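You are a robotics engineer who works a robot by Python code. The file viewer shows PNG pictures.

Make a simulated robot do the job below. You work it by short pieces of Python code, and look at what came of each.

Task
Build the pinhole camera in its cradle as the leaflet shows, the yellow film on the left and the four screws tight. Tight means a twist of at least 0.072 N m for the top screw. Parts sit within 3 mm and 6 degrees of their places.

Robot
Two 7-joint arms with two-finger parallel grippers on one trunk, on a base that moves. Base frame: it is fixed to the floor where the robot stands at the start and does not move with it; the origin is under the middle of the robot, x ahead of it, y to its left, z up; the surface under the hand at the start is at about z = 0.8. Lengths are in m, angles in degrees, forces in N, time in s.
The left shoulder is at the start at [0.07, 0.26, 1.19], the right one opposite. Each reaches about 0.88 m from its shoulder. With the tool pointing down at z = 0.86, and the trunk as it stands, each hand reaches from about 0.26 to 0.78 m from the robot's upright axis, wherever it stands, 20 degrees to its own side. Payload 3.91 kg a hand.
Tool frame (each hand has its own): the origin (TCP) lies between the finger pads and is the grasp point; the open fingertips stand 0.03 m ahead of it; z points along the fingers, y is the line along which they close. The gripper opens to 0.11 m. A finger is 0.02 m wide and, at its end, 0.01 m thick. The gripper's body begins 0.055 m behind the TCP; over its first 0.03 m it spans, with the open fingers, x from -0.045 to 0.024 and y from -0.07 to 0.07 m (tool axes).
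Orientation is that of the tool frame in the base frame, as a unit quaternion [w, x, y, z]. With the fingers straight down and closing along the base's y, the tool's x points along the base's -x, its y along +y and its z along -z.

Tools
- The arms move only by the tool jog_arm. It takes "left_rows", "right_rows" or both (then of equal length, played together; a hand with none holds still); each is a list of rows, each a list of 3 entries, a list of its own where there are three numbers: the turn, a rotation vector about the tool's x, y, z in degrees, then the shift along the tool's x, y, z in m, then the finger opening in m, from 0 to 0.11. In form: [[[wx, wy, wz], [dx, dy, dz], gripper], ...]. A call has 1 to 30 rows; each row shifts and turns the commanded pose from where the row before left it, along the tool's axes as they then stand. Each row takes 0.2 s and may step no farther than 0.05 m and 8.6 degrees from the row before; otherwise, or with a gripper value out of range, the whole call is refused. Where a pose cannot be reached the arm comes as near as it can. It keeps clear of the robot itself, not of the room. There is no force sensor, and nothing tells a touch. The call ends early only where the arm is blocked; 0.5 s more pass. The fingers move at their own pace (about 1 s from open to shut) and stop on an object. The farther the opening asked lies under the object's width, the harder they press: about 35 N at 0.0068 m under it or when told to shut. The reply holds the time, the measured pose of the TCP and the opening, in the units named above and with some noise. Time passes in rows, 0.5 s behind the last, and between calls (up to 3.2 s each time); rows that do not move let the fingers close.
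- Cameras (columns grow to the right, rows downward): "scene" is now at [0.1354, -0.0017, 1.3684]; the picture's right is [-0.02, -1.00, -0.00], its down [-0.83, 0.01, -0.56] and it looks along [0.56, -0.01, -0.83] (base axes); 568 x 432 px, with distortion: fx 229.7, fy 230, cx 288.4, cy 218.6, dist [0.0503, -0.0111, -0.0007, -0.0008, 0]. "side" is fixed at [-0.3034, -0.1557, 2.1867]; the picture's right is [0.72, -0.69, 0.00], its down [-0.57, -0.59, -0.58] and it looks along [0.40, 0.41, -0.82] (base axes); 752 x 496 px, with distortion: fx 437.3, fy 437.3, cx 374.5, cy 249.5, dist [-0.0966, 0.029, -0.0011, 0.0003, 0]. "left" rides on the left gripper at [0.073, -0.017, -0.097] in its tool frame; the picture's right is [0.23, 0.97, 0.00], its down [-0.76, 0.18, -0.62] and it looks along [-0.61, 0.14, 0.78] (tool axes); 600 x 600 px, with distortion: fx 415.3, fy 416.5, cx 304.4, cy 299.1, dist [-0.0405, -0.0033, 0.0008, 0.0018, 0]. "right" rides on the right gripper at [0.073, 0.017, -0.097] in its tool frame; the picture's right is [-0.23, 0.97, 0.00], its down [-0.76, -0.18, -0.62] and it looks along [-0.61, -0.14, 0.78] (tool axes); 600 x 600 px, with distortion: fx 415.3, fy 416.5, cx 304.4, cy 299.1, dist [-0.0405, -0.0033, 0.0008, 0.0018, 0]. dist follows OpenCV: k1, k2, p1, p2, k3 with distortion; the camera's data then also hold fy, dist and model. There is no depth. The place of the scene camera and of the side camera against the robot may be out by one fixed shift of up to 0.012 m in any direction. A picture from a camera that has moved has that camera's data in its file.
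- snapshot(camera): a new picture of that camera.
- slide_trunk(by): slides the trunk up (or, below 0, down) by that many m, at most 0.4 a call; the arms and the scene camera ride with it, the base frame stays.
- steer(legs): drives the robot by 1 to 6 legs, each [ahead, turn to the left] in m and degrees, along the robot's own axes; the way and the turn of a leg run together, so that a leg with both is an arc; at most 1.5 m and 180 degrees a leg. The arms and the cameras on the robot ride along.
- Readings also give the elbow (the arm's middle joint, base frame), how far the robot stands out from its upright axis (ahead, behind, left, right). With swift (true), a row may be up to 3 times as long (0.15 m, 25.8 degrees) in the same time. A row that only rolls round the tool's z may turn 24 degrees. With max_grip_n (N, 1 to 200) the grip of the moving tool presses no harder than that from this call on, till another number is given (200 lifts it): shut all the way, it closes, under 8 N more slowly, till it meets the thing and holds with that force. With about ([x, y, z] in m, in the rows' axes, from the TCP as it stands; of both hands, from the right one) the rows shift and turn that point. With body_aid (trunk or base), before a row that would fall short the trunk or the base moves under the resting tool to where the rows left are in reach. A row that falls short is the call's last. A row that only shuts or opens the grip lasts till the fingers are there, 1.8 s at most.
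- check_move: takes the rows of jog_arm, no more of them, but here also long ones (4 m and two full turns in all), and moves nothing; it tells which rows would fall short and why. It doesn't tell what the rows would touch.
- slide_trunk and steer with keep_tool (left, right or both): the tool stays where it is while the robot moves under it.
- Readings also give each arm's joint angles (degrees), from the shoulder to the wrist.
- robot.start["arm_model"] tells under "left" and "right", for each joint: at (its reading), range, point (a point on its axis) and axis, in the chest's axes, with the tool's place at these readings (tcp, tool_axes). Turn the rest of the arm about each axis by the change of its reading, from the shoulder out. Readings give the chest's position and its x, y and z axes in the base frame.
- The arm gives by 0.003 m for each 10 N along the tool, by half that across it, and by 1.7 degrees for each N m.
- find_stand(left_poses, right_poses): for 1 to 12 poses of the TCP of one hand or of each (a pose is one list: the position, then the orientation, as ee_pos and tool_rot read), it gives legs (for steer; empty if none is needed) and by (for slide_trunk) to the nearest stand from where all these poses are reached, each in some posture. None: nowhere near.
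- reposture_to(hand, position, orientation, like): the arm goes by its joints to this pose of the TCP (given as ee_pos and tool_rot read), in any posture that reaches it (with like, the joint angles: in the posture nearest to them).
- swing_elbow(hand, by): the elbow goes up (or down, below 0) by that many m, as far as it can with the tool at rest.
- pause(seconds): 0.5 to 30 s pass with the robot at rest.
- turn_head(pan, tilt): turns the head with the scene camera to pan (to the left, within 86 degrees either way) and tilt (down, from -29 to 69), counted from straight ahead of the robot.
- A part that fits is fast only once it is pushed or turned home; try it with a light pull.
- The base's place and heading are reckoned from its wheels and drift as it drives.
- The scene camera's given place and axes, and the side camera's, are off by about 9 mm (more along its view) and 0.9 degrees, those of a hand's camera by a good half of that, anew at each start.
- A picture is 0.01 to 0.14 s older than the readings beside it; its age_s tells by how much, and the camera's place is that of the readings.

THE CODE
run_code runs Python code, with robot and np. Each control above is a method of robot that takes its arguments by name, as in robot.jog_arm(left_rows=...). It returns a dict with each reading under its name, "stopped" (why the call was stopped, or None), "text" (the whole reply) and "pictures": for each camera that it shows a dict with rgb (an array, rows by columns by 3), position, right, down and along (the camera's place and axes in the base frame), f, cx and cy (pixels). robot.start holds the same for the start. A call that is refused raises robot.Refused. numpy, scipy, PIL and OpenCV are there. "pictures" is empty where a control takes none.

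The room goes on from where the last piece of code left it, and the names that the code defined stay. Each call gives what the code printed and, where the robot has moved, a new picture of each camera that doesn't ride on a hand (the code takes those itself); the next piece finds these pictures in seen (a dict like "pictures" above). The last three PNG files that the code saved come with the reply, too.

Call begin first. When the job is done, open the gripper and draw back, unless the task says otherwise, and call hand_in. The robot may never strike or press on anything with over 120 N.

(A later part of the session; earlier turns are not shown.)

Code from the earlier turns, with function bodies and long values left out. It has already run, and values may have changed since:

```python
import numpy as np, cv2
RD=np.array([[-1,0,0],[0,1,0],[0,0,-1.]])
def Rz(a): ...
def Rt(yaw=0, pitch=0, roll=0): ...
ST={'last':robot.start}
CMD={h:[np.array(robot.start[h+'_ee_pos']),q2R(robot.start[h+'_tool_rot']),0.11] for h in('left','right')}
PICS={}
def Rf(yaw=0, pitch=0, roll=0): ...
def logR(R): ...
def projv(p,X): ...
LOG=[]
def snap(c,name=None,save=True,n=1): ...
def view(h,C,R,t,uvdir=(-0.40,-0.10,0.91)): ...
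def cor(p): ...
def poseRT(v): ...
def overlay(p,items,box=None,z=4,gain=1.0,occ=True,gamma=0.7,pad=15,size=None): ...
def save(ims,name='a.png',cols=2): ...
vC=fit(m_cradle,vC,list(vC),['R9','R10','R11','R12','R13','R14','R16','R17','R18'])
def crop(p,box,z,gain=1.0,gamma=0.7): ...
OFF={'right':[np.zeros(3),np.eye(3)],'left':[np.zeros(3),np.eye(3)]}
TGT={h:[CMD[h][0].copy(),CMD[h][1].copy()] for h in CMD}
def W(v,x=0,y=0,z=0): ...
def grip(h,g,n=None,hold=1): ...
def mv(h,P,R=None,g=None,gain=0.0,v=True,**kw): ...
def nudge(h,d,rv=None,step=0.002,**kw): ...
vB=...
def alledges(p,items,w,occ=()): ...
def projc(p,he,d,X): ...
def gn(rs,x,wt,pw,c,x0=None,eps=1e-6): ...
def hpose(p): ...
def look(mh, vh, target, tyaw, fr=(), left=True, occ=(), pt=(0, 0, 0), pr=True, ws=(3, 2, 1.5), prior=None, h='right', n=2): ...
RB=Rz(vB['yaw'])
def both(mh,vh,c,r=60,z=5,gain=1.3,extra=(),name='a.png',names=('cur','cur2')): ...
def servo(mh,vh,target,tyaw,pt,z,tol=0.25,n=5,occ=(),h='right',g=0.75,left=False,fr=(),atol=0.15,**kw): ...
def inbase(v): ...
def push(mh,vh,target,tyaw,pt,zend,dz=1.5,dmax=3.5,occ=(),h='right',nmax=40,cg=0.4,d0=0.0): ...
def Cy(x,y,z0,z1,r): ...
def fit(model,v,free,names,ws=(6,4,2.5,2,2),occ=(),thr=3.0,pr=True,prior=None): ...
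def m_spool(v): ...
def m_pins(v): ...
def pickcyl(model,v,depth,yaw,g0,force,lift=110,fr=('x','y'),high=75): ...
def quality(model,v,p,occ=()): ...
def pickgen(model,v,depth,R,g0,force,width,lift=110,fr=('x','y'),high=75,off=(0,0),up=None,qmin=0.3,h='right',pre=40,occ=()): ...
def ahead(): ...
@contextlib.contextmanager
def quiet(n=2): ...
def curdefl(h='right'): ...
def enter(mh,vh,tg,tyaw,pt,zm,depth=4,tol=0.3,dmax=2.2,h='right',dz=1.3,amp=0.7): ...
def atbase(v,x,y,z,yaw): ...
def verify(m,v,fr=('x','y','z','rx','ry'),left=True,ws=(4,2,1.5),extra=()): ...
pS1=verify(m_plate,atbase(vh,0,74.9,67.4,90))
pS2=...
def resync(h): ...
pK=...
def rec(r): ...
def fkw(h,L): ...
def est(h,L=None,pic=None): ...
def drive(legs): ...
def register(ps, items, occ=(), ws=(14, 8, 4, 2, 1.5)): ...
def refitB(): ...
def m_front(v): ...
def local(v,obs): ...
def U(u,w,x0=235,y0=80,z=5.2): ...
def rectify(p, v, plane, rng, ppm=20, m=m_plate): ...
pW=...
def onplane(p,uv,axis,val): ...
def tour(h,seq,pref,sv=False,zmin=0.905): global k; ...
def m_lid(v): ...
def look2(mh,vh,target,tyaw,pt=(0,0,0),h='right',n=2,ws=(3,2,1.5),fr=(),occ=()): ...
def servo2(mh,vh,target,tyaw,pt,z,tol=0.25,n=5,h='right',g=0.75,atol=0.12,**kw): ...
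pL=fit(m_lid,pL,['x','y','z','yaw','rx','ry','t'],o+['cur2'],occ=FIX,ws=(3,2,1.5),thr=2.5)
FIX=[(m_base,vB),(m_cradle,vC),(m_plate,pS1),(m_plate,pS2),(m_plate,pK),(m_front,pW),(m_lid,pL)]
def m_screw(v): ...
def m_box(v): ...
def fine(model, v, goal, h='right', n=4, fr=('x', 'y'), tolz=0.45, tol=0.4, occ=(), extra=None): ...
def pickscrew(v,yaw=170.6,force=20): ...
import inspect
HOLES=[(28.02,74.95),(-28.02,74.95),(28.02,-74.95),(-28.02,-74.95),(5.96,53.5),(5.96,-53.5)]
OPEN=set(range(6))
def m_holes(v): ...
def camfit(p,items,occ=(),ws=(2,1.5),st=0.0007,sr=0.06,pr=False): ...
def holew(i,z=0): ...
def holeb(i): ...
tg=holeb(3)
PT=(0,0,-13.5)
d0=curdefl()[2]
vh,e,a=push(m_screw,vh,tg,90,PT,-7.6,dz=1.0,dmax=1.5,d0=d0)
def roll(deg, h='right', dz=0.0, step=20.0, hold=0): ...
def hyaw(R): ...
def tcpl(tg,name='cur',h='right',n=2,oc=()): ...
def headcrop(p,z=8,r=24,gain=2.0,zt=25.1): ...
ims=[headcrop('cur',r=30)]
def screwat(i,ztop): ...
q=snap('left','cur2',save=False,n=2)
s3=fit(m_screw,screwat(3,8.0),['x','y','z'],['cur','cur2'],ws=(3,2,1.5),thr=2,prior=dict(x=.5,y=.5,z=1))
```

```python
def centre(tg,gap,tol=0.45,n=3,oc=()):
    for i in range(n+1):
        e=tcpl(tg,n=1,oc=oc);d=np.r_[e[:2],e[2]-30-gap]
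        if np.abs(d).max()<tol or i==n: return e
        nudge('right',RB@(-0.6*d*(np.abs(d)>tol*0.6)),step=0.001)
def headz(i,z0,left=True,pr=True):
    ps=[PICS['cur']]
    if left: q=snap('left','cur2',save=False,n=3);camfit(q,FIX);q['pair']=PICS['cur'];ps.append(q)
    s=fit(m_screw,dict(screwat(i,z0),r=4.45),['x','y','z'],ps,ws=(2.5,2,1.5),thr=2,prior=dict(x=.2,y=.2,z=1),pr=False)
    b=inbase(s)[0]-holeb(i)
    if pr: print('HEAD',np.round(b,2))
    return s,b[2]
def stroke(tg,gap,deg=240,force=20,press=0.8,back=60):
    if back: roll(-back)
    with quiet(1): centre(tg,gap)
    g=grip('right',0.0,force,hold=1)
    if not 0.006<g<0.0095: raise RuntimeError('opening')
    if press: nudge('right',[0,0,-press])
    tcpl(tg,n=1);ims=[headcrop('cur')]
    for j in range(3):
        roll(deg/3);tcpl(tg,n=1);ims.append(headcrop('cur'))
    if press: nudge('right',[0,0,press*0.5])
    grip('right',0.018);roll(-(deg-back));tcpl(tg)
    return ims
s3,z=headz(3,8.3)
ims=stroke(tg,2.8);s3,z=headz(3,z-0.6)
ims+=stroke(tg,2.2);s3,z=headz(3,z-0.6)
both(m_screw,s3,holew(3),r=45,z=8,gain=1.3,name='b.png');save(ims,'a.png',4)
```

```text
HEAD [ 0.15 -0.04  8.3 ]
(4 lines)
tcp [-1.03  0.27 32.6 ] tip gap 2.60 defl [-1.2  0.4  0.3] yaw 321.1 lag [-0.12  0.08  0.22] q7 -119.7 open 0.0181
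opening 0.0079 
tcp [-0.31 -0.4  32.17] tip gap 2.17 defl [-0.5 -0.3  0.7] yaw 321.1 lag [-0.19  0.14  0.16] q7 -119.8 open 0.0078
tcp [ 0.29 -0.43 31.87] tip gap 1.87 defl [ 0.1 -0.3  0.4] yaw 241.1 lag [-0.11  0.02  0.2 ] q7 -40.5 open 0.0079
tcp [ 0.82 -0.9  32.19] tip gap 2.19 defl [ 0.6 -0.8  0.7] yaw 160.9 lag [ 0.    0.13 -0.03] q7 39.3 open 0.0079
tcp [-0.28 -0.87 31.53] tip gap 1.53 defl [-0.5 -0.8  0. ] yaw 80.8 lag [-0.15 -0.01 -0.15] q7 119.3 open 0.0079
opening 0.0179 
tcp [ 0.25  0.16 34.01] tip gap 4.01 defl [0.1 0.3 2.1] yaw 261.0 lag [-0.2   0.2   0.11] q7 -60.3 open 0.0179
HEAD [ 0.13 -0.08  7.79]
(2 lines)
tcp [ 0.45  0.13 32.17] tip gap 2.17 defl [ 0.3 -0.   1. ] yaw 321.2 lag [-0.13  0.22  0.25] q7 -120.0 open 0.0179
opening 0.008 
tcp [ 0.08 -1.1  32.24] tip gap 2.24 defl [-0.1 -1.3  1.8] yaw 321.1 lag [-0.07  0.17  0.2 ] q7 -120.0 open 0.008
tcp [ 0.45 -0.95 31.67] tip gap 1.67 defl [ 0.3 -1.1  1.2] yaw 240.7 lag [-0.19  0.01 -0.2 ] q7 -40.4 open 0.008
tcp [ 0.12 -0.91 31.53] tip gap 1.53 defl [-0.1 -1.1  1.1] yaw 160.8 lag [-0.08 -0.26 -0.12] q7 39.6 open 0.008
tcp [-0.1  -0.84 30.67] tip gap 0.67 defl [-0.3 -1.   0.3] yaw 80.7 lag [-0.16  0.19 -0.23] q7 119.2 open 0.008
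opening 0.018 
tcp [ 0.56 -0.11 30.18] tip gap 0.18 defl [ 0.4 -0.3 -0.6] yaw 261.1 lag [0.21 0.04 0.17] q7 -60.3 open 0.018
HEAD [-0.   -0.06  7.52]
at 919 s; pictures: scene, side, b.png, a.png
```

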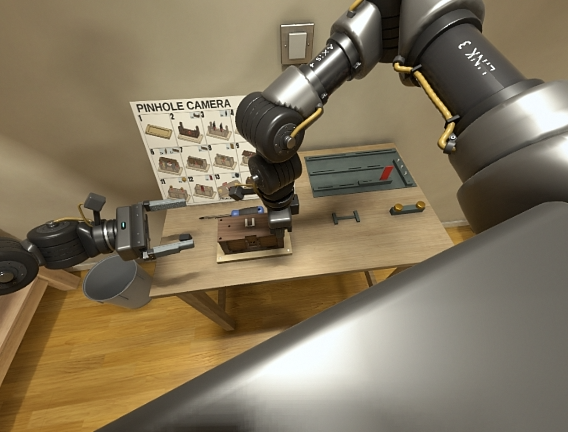

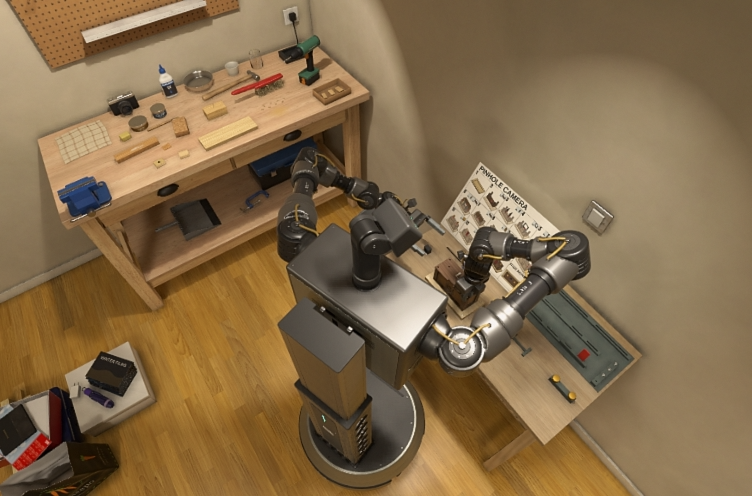

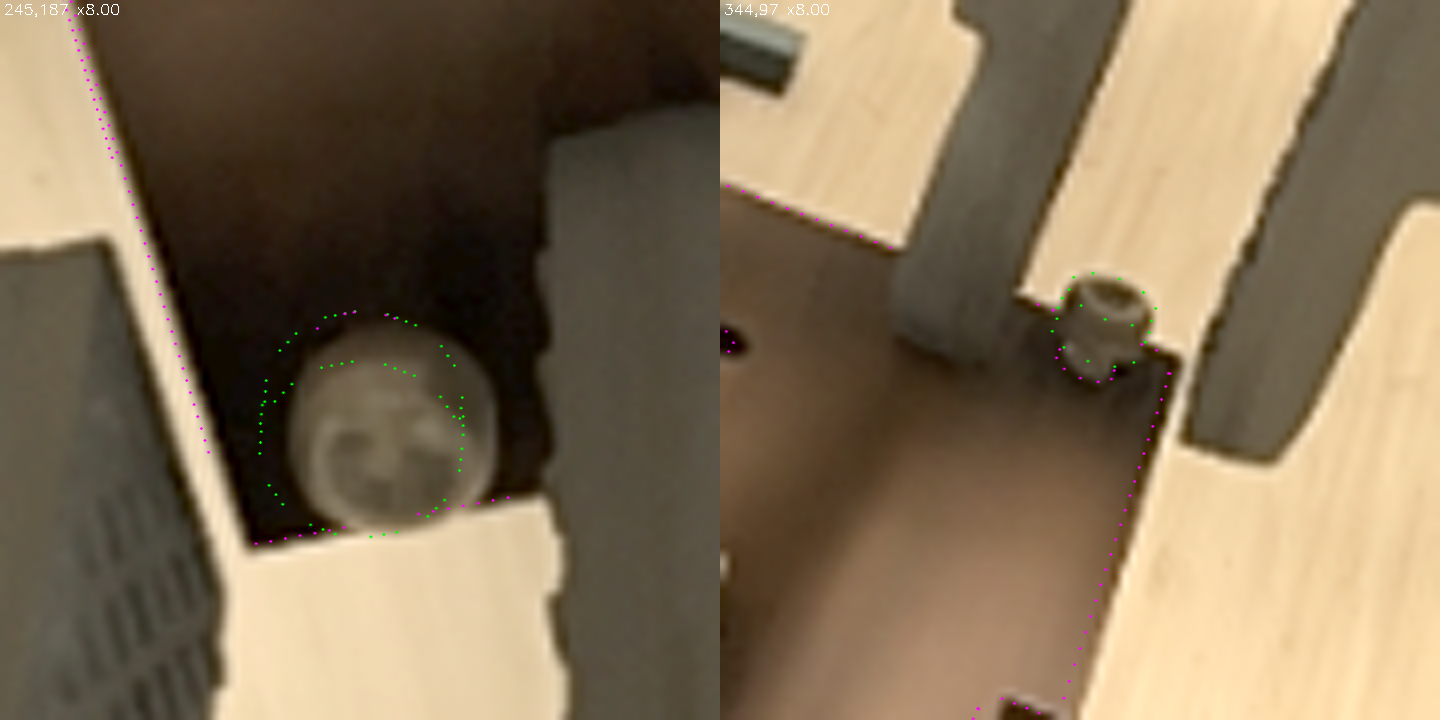

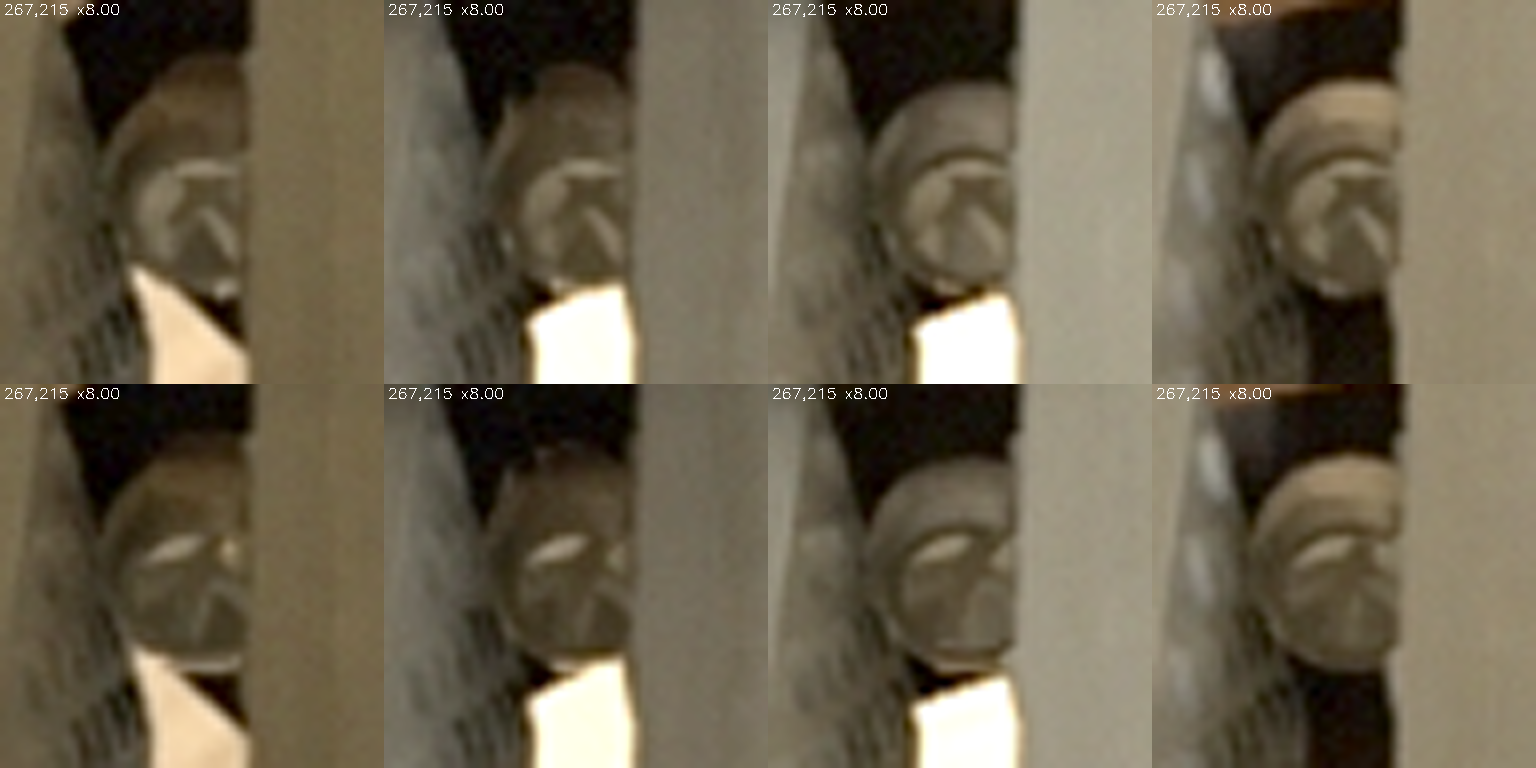

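```python
print([m.__name__ for m,v in FIX],[v is w for (m,v),w in zip(FIX,[vB,vC,pS1,pS2,pK,pW,pL])])
ASM=[v for m,v in FIX if v is not vC]
def shiftA(dx,dy,dyaw):
    global RB
    c=np.array([pL['x'],pL['y']]);R=Rz(dyaw)[:2,:2]
    for v in ASM:
        x=R@(np.array([v['x'],v['y']])-c)+c+[dx,dy];v['x'],v['y']=map(float,x);v['yaw']+=dyaw
    RB=poseRT(vB)[1]
def track(ps,oc=(),ws=(4,2.5,1.5),pr=True):
    # joint fit: each picture's pose (against cradle and body) and the body's slide in its cradle
    for p in ps: p['d']=np.zeros(6)
    tot=np.zeros(3);body=[it for it in FIX if it[1] is not vC];cr=[it for it in FIX if it[1] is vC]
    for w in ws:
        D=[]
        for p in ps:
            A=alledges(p,[(m_lid,pL)] if w>2 else body,w,list(oc)+FIX);Bc=alledges(p,cr,min(w,2.5),list(oc)+body);D.append((p,A,Bc))
        c=np.array([pL['x'],pL['y'],0])/1000
        def rs(x):
            out=[]
            for j,(p,A,Bc) in enumerate(D):
                d=x[3+6*j:9+6*j];X=(A[0]-c)@Rz(np.degrees(x[2])).T+c+[x[0],x[1],0]
                out.append(((projc(p,None,d,X)-A[1])*A[2]).sum(1))
                if len(Bc[0]): out.append(((projc(p,None,d,Bc[0])-Bc[1])*Bc[2]).sum(1))
            return np.concatenate(out)
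        wt=np.concatenate([np.r_[A[3],Bc[3]] if len(Bc[0]) else A[3] for p,A,Bc in D])*0.3
        x=np.r_[0,0,0,np.concatenate([p['d'] for p in ps])]
        x,sd_,md=gn(rs,x,wt,np.r_[1/0.001,1/0.001,1/0.012,np.tile(np.r_[[1/0.0005]*3,[1/np.radians(0.05)]*3],len(ps))],max(.4,w/5))
        for j,p in enumerate(ps): p['d']=x[3+6*j:9+6*j]
        shiftA(x[0]*1000,x[1]*1000,np.degrees(x[2]));tot+=[x[0]*1000,x[1]*1000,np.degrees(x[2])]
    t,R=poseRT(vC)
    if pr: print('track',np.round(tot,2),'lid in cradle',np.round((R.T@(poseRT(pL)[0]-t))[:2]*1000,2),'yaw %.2f'%(pL['yaw']-vC['yaw']),'md %.2f'%md)
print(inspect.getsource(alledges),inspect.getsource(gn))
track([PICS['cur'],PICS['cur2']]);track([PICS['cur'],PICS['cur2']])
tg=holeb(3);s3,z=headz(3,7.3)
both(m_screw,s3,holew(3),r=45,z=8,gain=1.3,name='b.png')
save([overlay('cur',[(m_lid,pL)]+FIX[:-1],(100,0,500,340),2.5,1.5),overlay('cur2',[(m_lid,pL)]+FIX[:-1],(160,50,440,420),2.5,1.3)],'a.png')
```

```text
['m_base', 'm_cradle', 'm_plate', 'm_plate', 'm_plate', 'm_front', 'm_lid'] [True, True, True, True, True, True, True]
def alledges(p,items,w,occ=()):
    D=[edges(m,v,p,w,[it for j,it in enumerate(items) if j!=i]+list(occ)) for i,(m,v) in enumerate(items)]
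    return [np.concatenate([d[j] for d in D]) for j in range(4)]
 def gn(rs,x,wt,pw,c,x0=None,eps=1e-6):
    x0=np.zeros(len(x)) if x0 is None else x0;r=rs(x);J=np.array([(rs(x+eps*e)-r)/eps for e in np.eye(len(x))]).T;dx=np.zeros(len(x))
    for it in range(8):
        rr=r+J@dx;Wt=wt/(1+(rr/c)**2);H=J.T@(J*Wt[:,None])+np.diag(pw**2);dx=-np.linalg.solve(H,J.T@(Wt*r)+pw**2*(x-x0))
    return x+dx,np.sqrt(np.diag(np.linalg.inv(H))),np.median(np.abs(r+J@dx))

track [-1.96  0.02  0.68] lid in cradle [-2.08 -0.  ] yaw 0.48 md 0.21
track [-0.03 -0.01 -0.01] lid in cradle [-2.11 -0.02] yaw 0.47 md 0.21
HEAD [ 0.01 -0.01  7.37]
at 919 s; pictures: b.png, a.png
```

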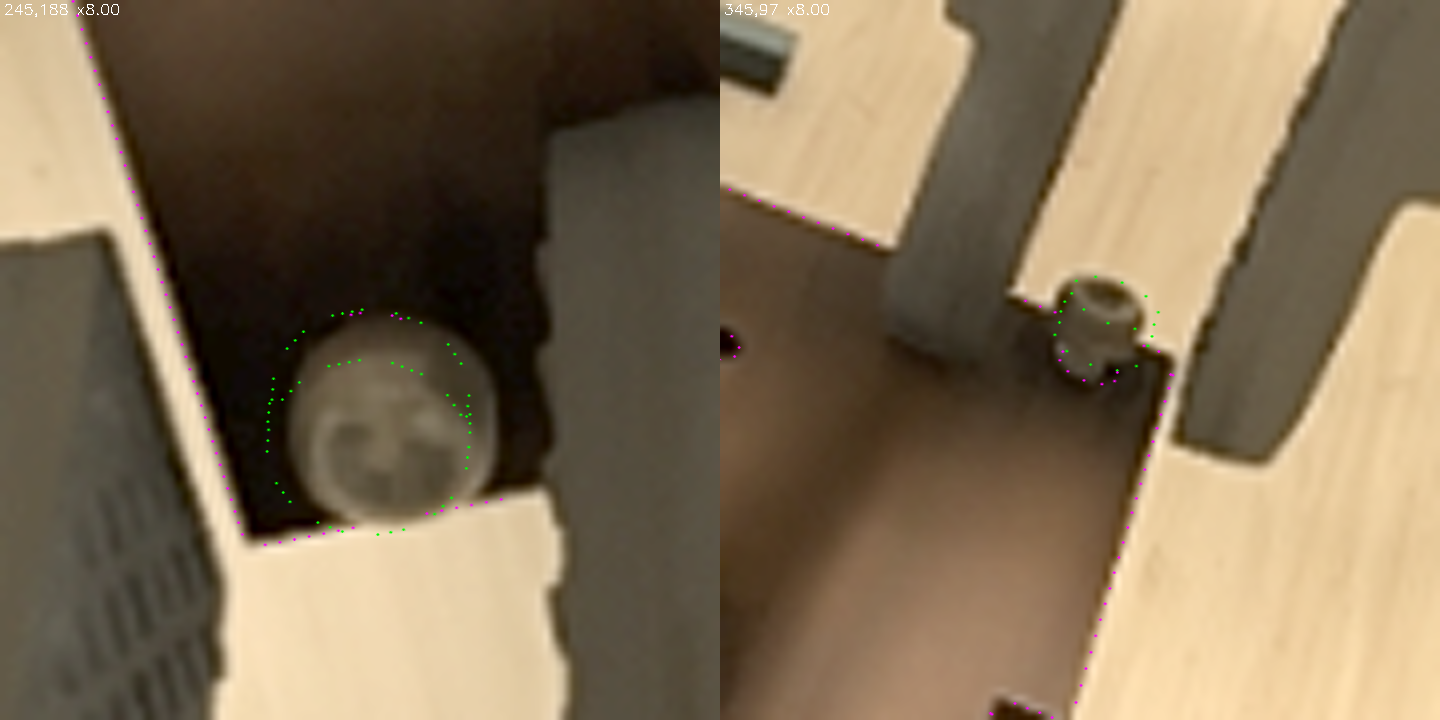

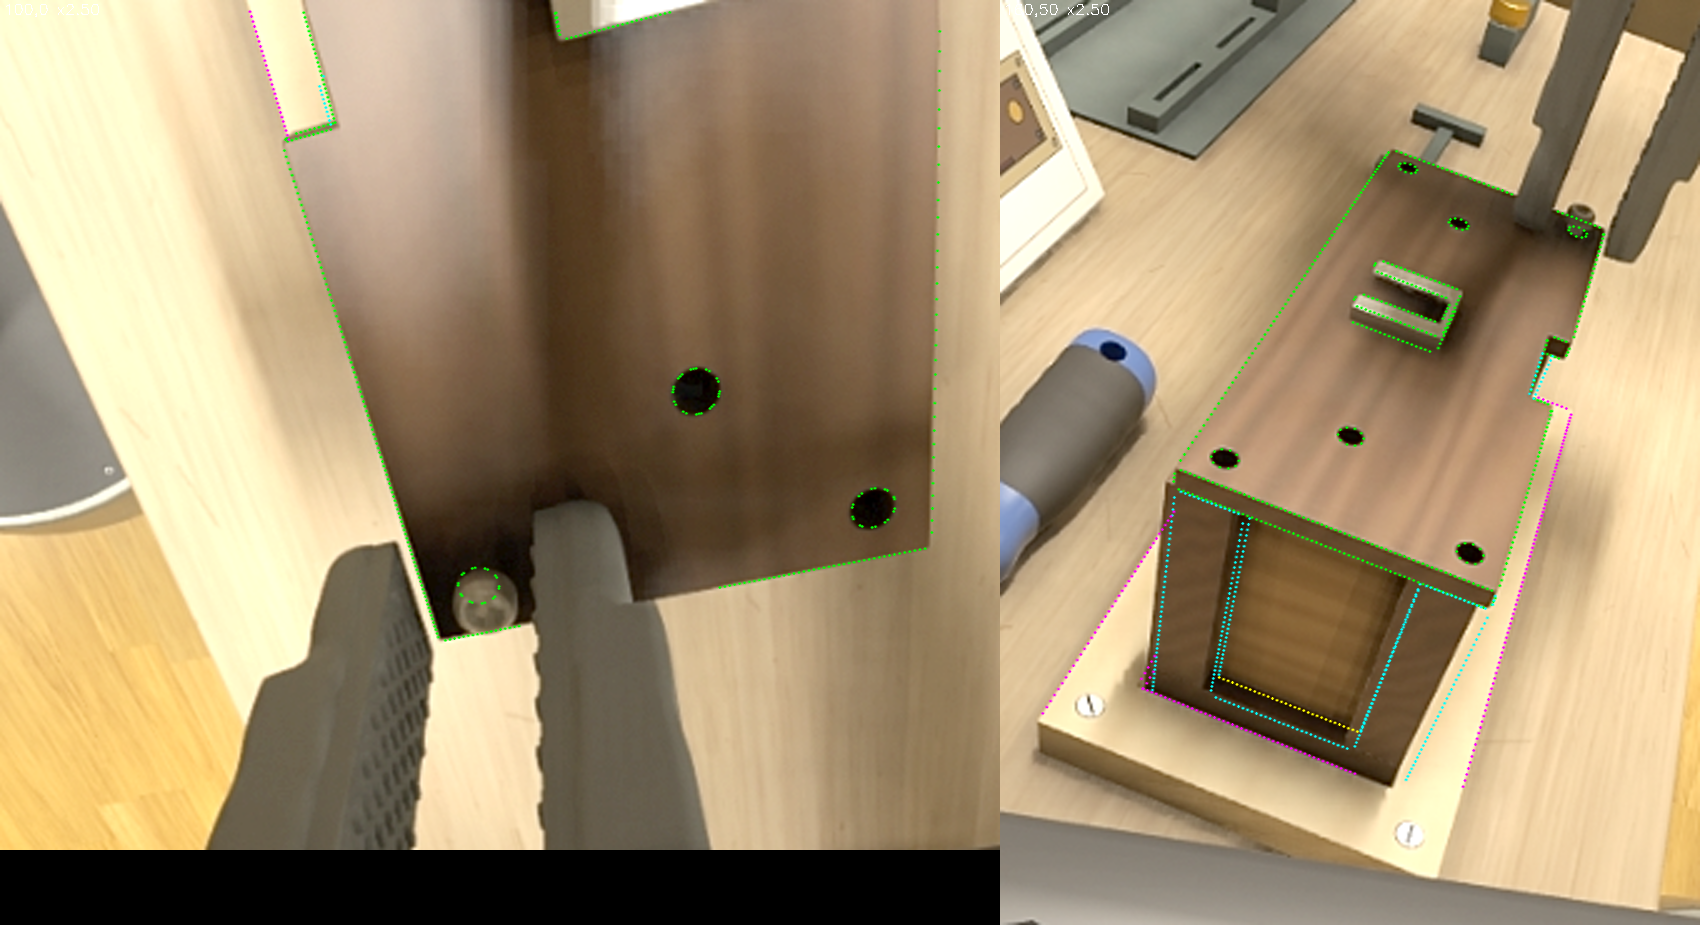

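```python
c0=np.array([459.2079718,201.4876658]);t_=np.array([pL['x'],pL['y']])-c0;dy_=pL['yaw']+9.6103813
for v in ASM:
    if v is pL: continue
    x=Rz(-dy_)[:2,:2]@(np.array([v['x'],v['y']])-c0-t_)+c0;v['x'],v['y']=map(float,x);v['yaw']-=dy_
RB=poseRT(vB)[1];print(vB['x'],vB['y'],vB['yaw'],inbase(pL))
def track(ps,oc=(),ws=(4,2.5,1.5,1.5),pr=True,lid=True):
    # joint fit: each picture's pose, the body's slide in its cradle, and the lid's slide on the body
    for p in ps: p['d']=np.zeros(6)
    body=[it for it in FIX if it[1] is not vC and it[1] is not pL];cr=[it for it in FIX if it[1] is vC];L_=[(m_lid,pL)]
    tot=np.zeros(6)
    for w in ws:
        D=[(p,alledges(p,L_,w,list(oc)+body),alledges(p,body,min(w,2),list(oc)+L_+cr),alledges(p,cr,min(w,2),list(oc)+body+L_)) for p in ps]
        c=np.array([pL['x'],pL['y'],0])/1000
        def tr(X,x): return (X-c)@Rz(np.degrees(x[2])).T+c+[x[0],x[1],0]
        def rs(x):
            out=[]
            for j,(p,A,Bb,Cc) in enumerate(D):
                d=x[6+6*j:12+6*j]
                for S,xx in((A,x[:3]+x[3:6]),(Bb,x[:3]),(Cc,np.zeros(3))):
                    if len(S[0]): out.append(((projc(p,None,d,tr(S[0],xx))-S[1])*S[2]).sum(1))
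            return np.concatenate(out)
        wt=np.concatenate([S[3] for d_ in D for S in d_[1:] if len(S[0])])*0.3
        x=np.r_[np.zeros(6),np.concatenate([p['d'] for p in ps])]
        x,sd_,md=gn(rs,x,wt,np.r_[1/0.0005,1/0.0005,1/0.006,np.array([1/0.001,1/0.001,1/0.012])*(1 if lid else 100),np.tile(np.r_[[1/0.0005]*3,[1/np.radians(0.05)]*3],len(ps))],max(.4,w/5))
        for j,p in enumerate(ps): p['d']=x[6+6*j:12+6*j]
        shiftA(x[0]*1000,x[1]*1000,np.degrees(x[2]));pL['x']+=x[3]*1000;pL['y']+=x[4]*1000;pL['yaw']+=np.degrees(x[5]);tot+=x[:6]*[1000,1000,57.3,1000,1000,57.3]
    t,R=poseRT(vC);b=inbase(pL)
    if pr: print('track',np.round(tot,2),'body in cradle',np.round((R.T@(poseRT(vB)[0]-t))[:2]*1000,2),'%.2f'%(vB['yaw']-vC['yaw']),'| lid on body',b[0][:2],'%.2f'%(pL['yaw']-vB['yaw']),'md %.2f'%md)
track([PICS['cur'],PICS['cur2']])
nudge('right',[0,0,12],step=0.003);nudge('right',[0,0,35],step=0.012)
print(TGT['left'][0],np.round(RB.T@(TGT['left'][0]-poseRT(vB)[0])*1000))
mv('left',W(vB,-25,235,165),Rf(-88,74),hold=1)
mv('right',W(vB,0,0,155),Rt(170.6),0.095,gain=0.3)
mv('right',W(vB,0,74,140),Rt(80.6),0.095,gain=0.5)
mv('right',W(vB,0,74,115),step=0.005,gain=0.3)
p=snap('right','cur',save=False,n=2);q=snap('left','cur2',save=False,n=2);track([p,q]);tcpl(np.array([0,74,73.95]))
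save([overlay('cur',[(m_lid,pL)]+FIX[:-1],(0,0,600,420),1.6,1.5),overlay('cur2',[(m_lid,pL)]+FIX[:-1],(150,50,450,400),2.5,1.3)],'a.png')
```

```text
459.03881653631447 201.52185907134924 -9.387743294190576 (array([-1.8 , -0.32, 73.95]), array([ 0.44, -0.08,  0.02]))
track [-0.35 -1.29 -0.1   0.36  1.34  0.08] body in cradle [-0.45 -1.03] -0.08 | lid on body [-1.66  1.05] 0.53 md 0.18
[0.4652 0.3592 0.9705] [-20. 158. 147.]
left tgt [472.8 436.1 988.6] err [-3.9  1.3 -1.9] [-0.    0.06  0.08] open 0.1099
right tgt [458.7 200.2 978.6] err [-1.  -0.1  0.5] [-0.23  0.21 -0.18] open 0.0953
right tgt [470.9 273.2 963.6] err [ 0.2 -1.1  0.9] [-0.16  0.17  0.11] open 0.0953
right tgt [470.9 273.2 938.6] err [-1.   0.7 -0.8] [ 0.17 -0.42  0.29] open 0.0953
track [-0.09 -0.05 -0.01 -0.11  0.21 -0.09] body in cradle [-0.52 -1.09] -0.08 | lid on body [-1.8   1.24] 0.44 md 0.20
tcp [-0.51  0.12 40.45] tip gap 10.45 defl [-0.2 -0.1 -0.5] yaw 80.9 lag [-0.31  0.16  0.19] q7 112.0 open 0.0953
at 930 s; pictures: scene, side, a.png
```

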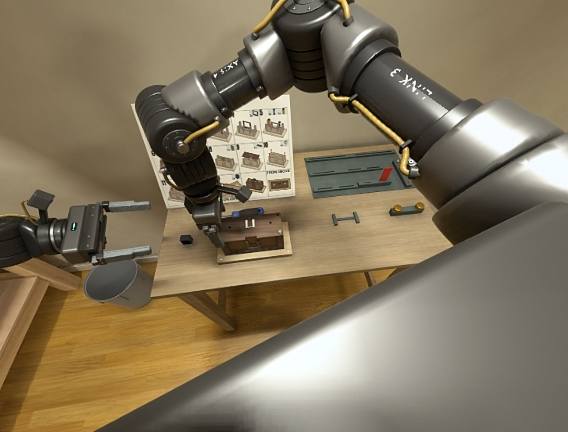

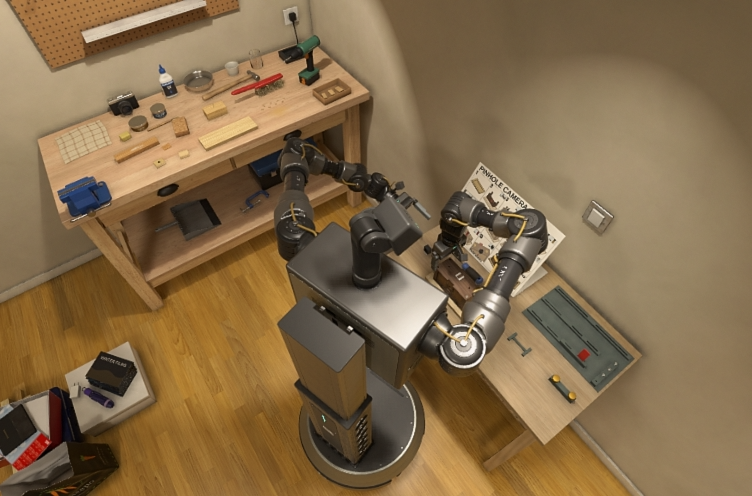

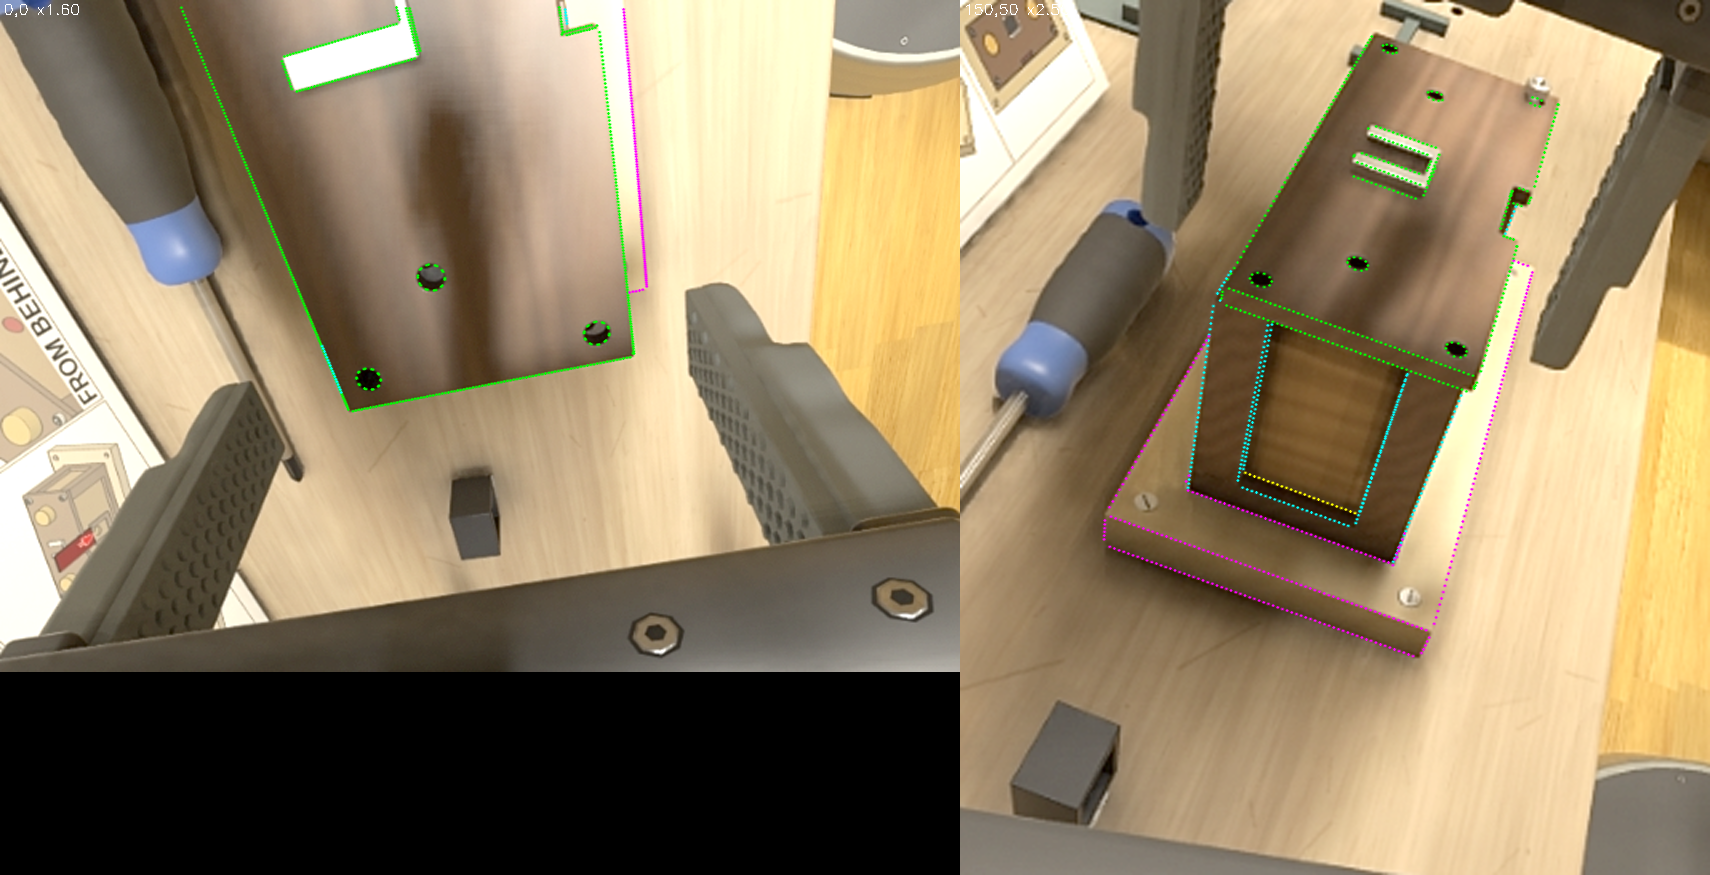

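```python
nudge('right',[0,0,-22.5],step=0.004);e=tcpl(np.array([0,74,73.95]))
if abs(e[0])>0.4: nudge('right',RB@[-0.7*e[0],0,0]);e=tcpl(np.array([0,74,73.95]))
grip('right',0.080,6);grip('right',0.0,6,hold=4)
p=snap('right','cur',save=False,n=2);q=snap('left','cur2',save=False,n=2);track([p,q])
grip('right',0.092)
p=snap('right','cur',save=False,n=2);q=snap('left','cur2',save=False,n=2);track([p,q])
save([overlay('cur',[(m_lid,pL)]+FIX[:-1],(0,0,600,420),1.6,1.5),overlay('cur2',[(m_lid,pL)]+FIX[:-1],(150,50,450,400),2.5,1.3)],'a.png')
```

```text
tcp [-0.34 -0.82 19.23] tip gap -10.77 defl [-0.1 -1.   0.8] yaw 80.9 lag [-0.26  0.15  0.17] q7 111.0 open 0.0953
opening 0.0807 
opening 0.0721 
track [-0.38  0.11 -0.09  1.34 -0.74 -0.65] body in cradle [-0.92 -1.04] -0.18 | lid on body [-0.35  0.73] -0.21 md 0.20
opening 0.0919 
track [ 0.01  0.05 -0.04  0.07  0.11  0.06] body in cradle [-0.92 -1.  ] -0.21 | lid on body [-0.3   0.85] -0.15 md 0.19
at 936 s; pictures: scene, side, a.png
```

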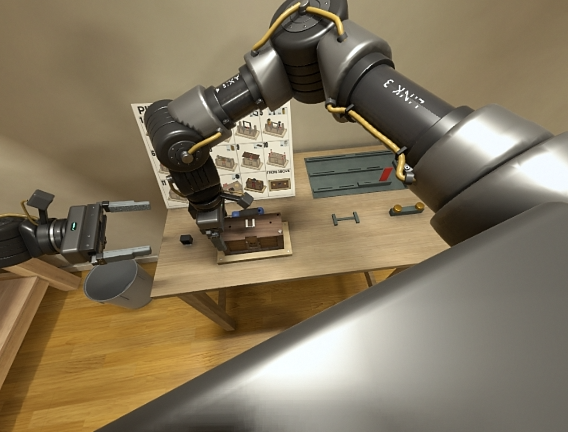

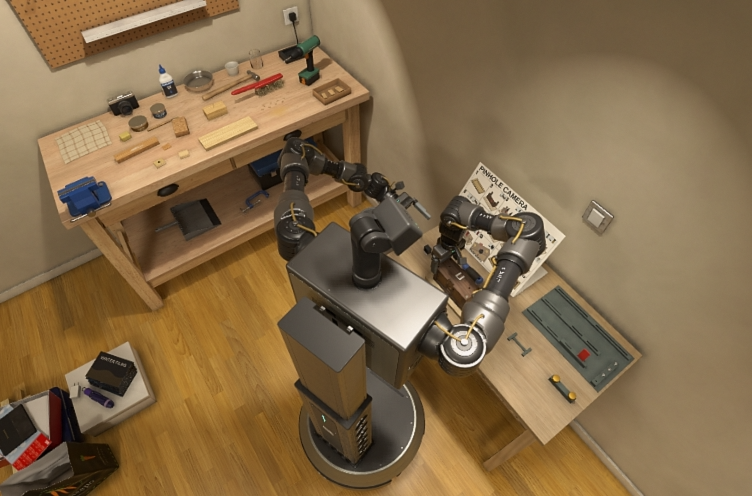

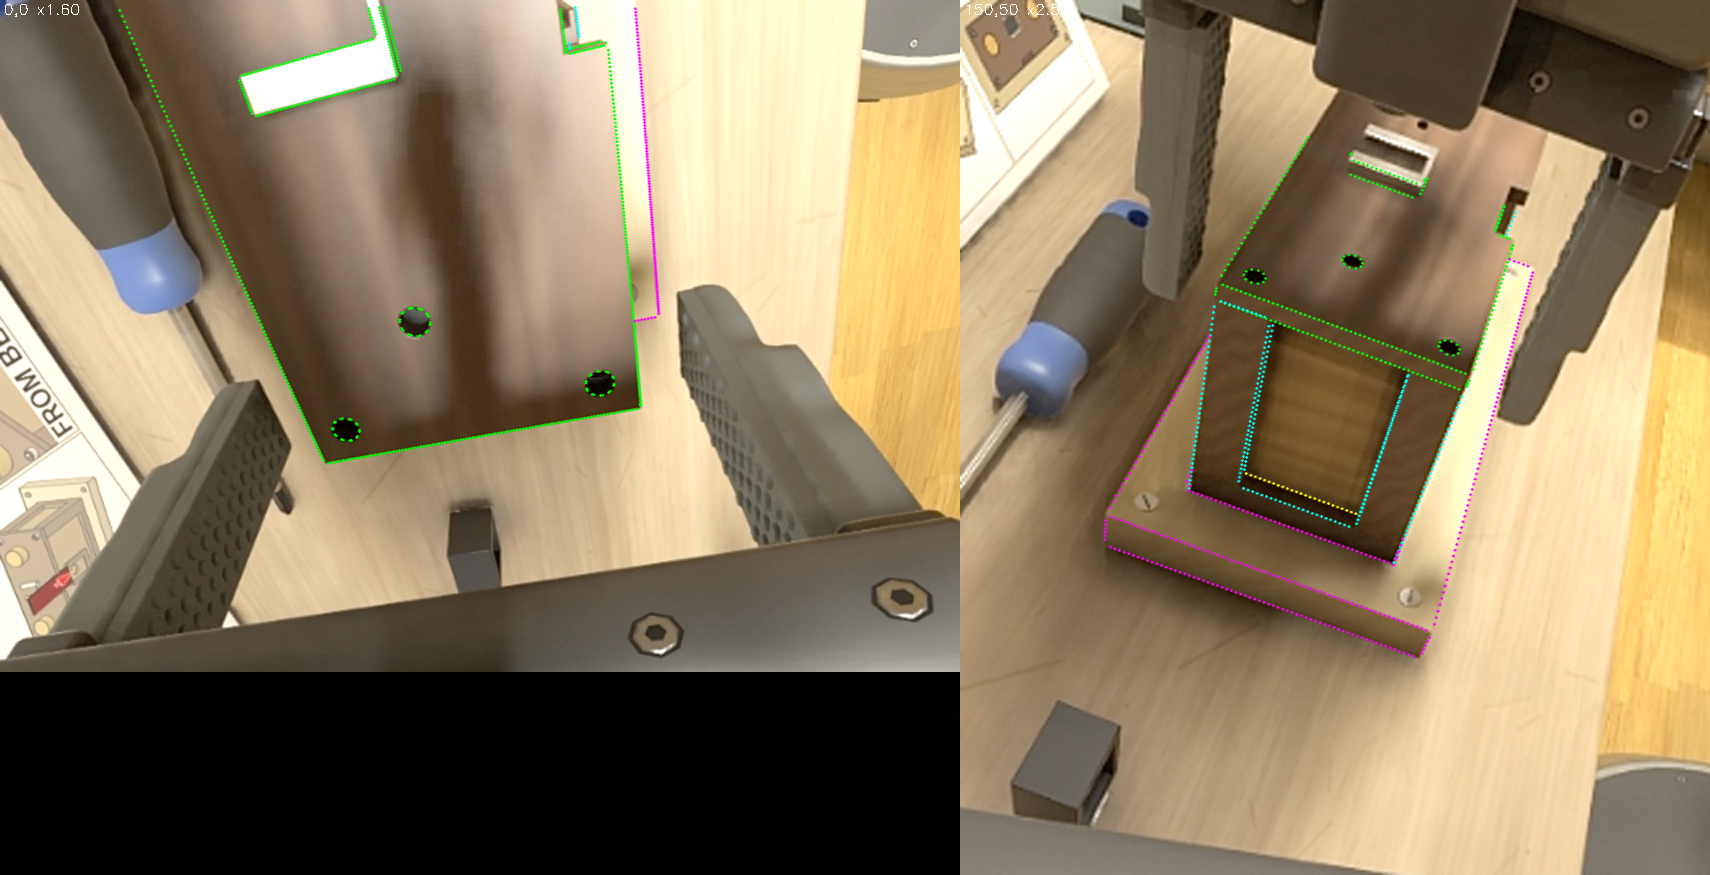

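```python
nudge('right',[0,0,25],step=0.005);nudge('right',[0,0,30],step=0.015)
def vertR(R0,uvdir=(-0.40,-0.10,0.91)):
    d=R0@np.array(uvdir);d/=np.linalg.norm(d);ax=np.cross(d,[0,0,-1]);return cv2.Rodrigues(ax/np.linalg.norm(ax)*np.arccos(-d[2]))[0]@R0
Rv=vertR(Rt(80.6));ims=[]
for i in (0,1,2):
    mv('right',view('right',holew(i),Rv,0.175),Rv,0.05,hold=1,v=False)
    p=snap('right','V%d'%i,save=False,n=6);camfit(p,FIX);u,w=projv(cor(p),holew(i))[0];u=int(u);w=int(w)
    o=np.array(cor(p)['position']);print(i,np.round(RB.T@(o-holew(i))*1000,1))
    im=crop(p,(u-16,w-16,u+16,w+16),14,4.0,gamma=0.6)
    for C,r,col in((holew(i),3.0,(0,255,0)),(W(vB,28*np.sign(HOLES[i][0]),75*np.sign(HOLES[i][1]),68),2.5,(255,0,0))):
        for a_ in np.arange(0,6.28,0.4):
            x=(projv(cor(p),C+np.array([np.cos(a_),np.sin(a_),0])*r/1000)[0]-[u-16,w-16]+.5)*14-.5;cv2.circle(im,(int(x[0]),int(x[1])),2,col,-1)
    ims.append(im)
save(ims,'a.png',3)
```

```text
right hand would fall short: row 4 (row 4: joint 2, 5 at its end (1 is at the shoulder); short by 0.006 m and 3.0 degrees; no clear posture reaches the last pose from here; it does with the base 0.1 m ahead and 0.0 to the left; it does with the tool turned by [12.0, 8.0, -5.0] degrees about the base axes; with body_aid the robot looks for a place from which the rows are in reach)
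Traceback (most recent call last):
  File "code121", line 6, in <module>
    mv('right',view('right',holew(i),Rv,0.175),Rv,0.05,hold=1,v=False)
    ~~^^^^^^^^^^^^^^^^^^^^^^^^^^^^^^^^^^^^^^^^^^^^^^^^^^^^^^^^^^^^^^^^
  File "code32", line 5, in mv
    go(h,P-OFF[h][0],OFF[h][1].T@R,g,**kw);TGT[h]=[P,R]
    ~~^^^^^^^^^^^^^^^^^^^^^^^^^^^^^^^^^^^^
  File "code20", line 8, in go
    if 'would fall short' in t: print(t); raise RuntimeError('would fall short')
                                          ^^^^^^^^^^^^^^^^^^^^^^^^^^^^^^^^^^^^^^
RuntimeError: would fall short
at 938 s; pictures: scene, side
```

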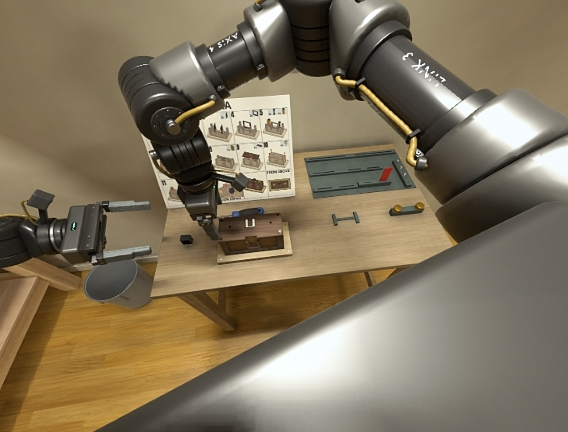

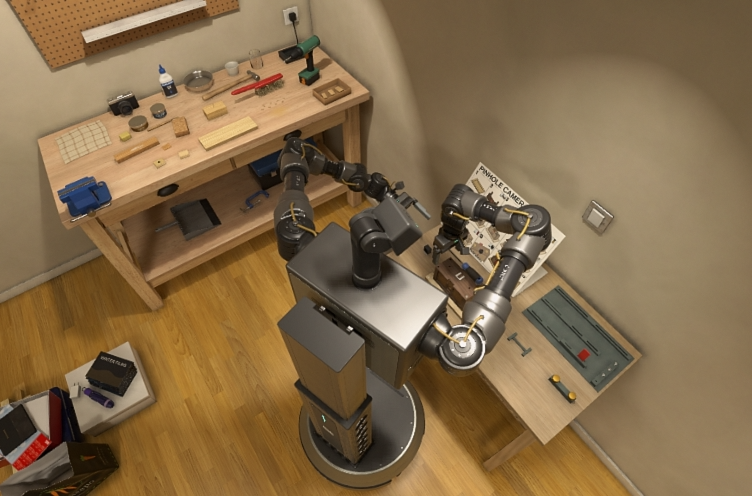

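```python
mv('right',W(vB,0,20,160),Rt(170.6),0.05,v=False);mv('right',W(vB,0,20,160),Rt(260.6),0.05,v=False)
def holeviews(idx,Rv,t=0.175):
    ims=[]
    for i in idx:
        mv('right',view('right',holew(i),Rv,t),Rv,0.05,hold=1,v=False)
        p=snap('right','V%d'%i,save=False,n=6);camfit(p,FIX);u,w=projv(cor(p),holew(i))[0];u=int(u);w=int(w)
        o=np.array(cor(p)['position']);print(i,np.round(RB.T@(o-holew(i))*1000,1))
        im=crop(p,(u-16,w-16,u+16,w+16),14,4.0,gamma=0.6)
        for C,r,col in((holew(i),3.0,(0,255,0)),(W(vB,28*np.sign(HOLES[i][0]),75*np.sign(HOLES[i][1]),68) if i<4 else W(vB,6,53.5*np.sign(HOLES[i][1]),62),2.5,(255,0,0))):
            for a_ in np.arange(0,6.28,0.4):
                x=(projv(cor(p),C+np.array([np.cos(a_),np.sin(a_),0])*r/1000)[0]-[u-16,w-16]+.5)*14-.5;cv2.circle(im,(int(x[0]),int(x[1])),2,col,-1)
        ims.append(im)
    return ims
Rv=vertR(Rt(260.6));ims=holeviews((0,1,4,2,5),Rv)
save(ims,'a.png',3)
```

```text
0 [  3.6  -2.6 180.9]
1 [  3.6  -3.3 182. ]
4 [  3.   -2.  180.3]
2 [  1.2   0.1 182. ]
5 [  1.6  -0.3 179.4]
at 950 s; pictures: scene, side, a.png
```

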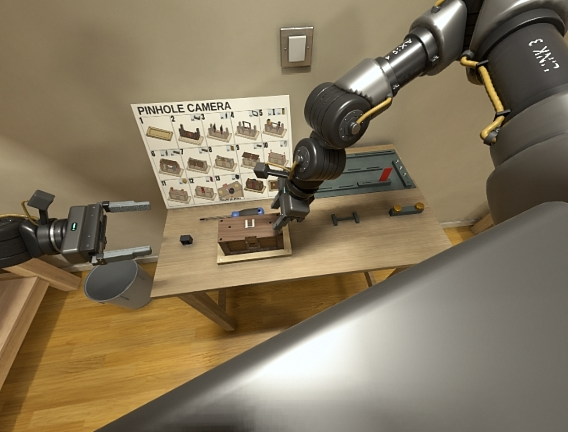

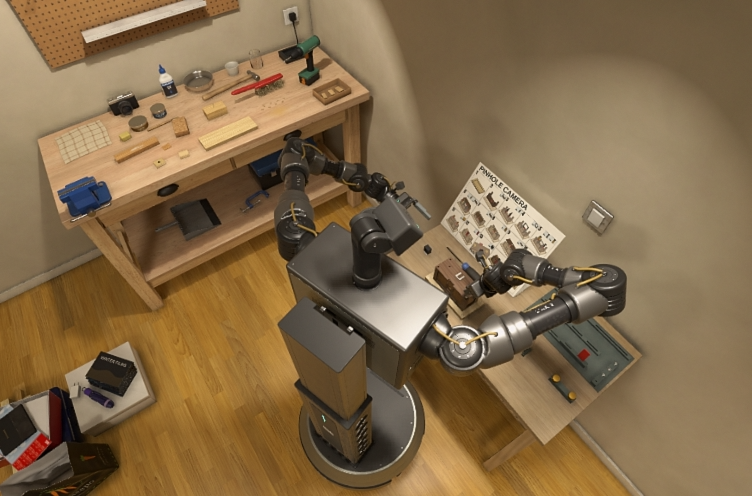

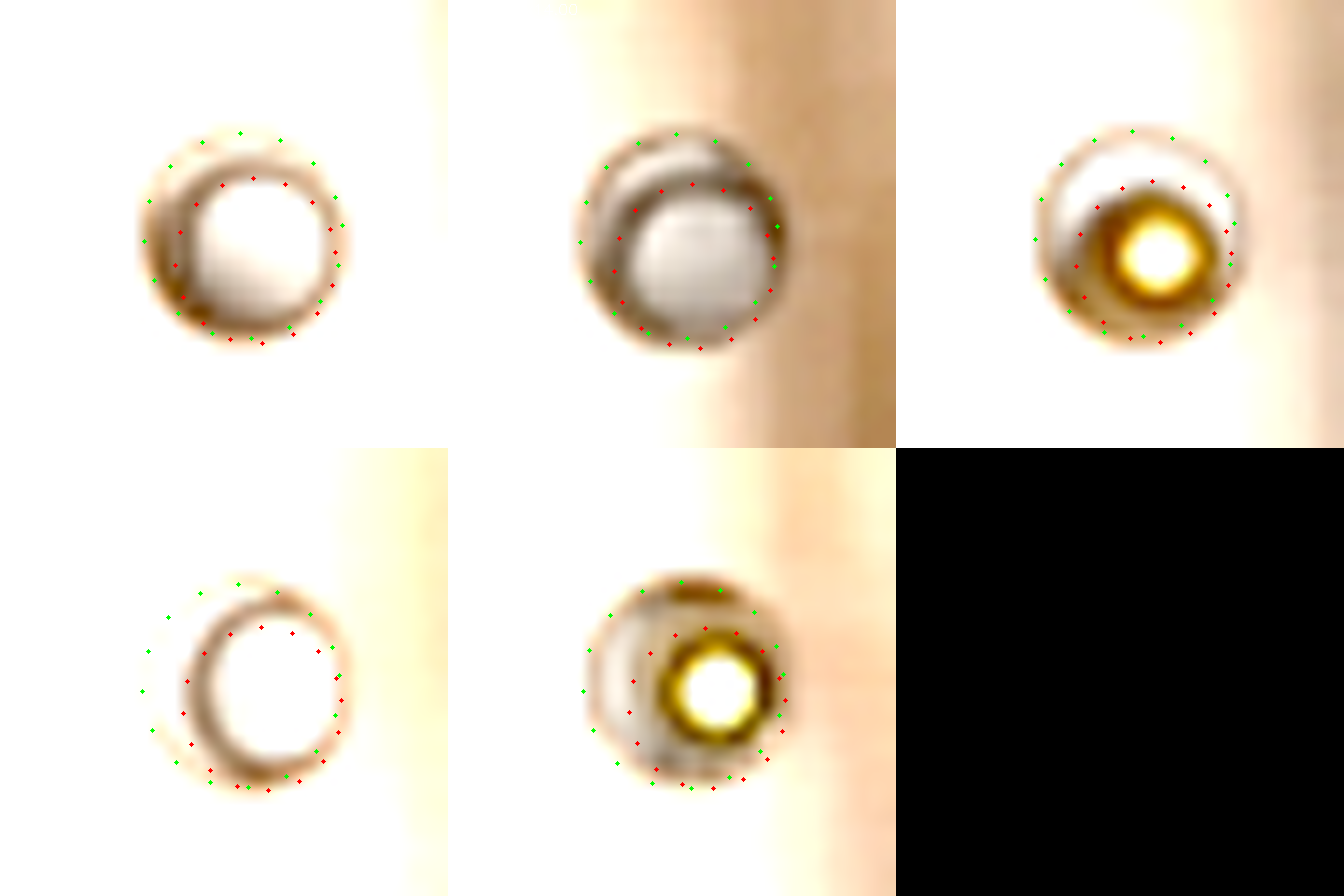

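```python
mv('right',W(vB,0,-74,140),Rt(260.6),0.095,gain=0.5)
mv('right',W(vB,0,-74,120),step=0.005,gain=0.3);tq=np.array([0,-74,73.95]);e=tcpl(tq)
nudge('right',RB@np.r_[-0.7*e[:2],18.5-e[2]],step=0.004);e=tcpl(tq)
if abs(e[0])>0.4: nudge('right',RB@[-0.7*e[0],0,0]);e=tcpl(tq)
grip('right',0.080,6);grip('right',0.0,6,hold=4)
grip('right',0.092)
p=snap('right','cur',save=False,n=2);q=snap('left','cur2',save=False,n=2);track([p,q])
nudge('right',[0,0,30],step=0.005);nudge('right',[0,0,30],step=0.015)
ims=holeviews((2,0,1),Rv);save(ims,'a.png',3)
track([PICS['V0'],PICS['V1'],PICS['V2'],q])
```

```text
right tgt [445.9 127.4 963.6] err [-1.3  1.3 -1.6] [ 0.05  0.07 -0.18] open 0.0946
right tgt [445.9 127.4 943.6] err [-0.2  0.6 -1.1] [-0.03  0.   -0.12] open 0.0946
tcp [-0.36  0.99 45.67] tip gap 15.67 defl [-0.3  0.8 -0.2] yaw 260.5 lag [-0.02 -0.01 -0.11] q7 -64.5 open 0.0946
tcp [ 1.46 -0.83 18.63] tip gap -11.37 defl [ 1.3 -0.3 -0.1] yaw 260.5 lag [ 0.    0.01 -0.1 ] q7 -66.6 open 0.0946
tcp [ 0.79 -1.38 18.19] tip gap -11.81 defl [ 1.7 -0.8 -0.6] yaw 260.5 lag [ 0.03 -0.04 -0.1 ] q7 -66.4 open 0.0946
opening 0.0795 
opening 0.072 
opening 0.0919 
track [ 0.35 -0.11  0.16  0.21  0.09  0.16] body in cradle [-0.55 -1.04] -0.05 | lid on body [-0.11  0.98] 0.02 md 0.17
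2 [  4.7  -4.7 180.3]
0 [  1.3  -3.3 180.7]
1 [  3.7  -3.  178.6]
track [-0.05  0.08 -0.04 -0.   -0.13  0.04] body in cradle [-0.61 -0.98] -0.09 | lid on body [-0.09  0.85] 0.05 md 0.17
at 967 s; pictures: scene, side, a.png
```

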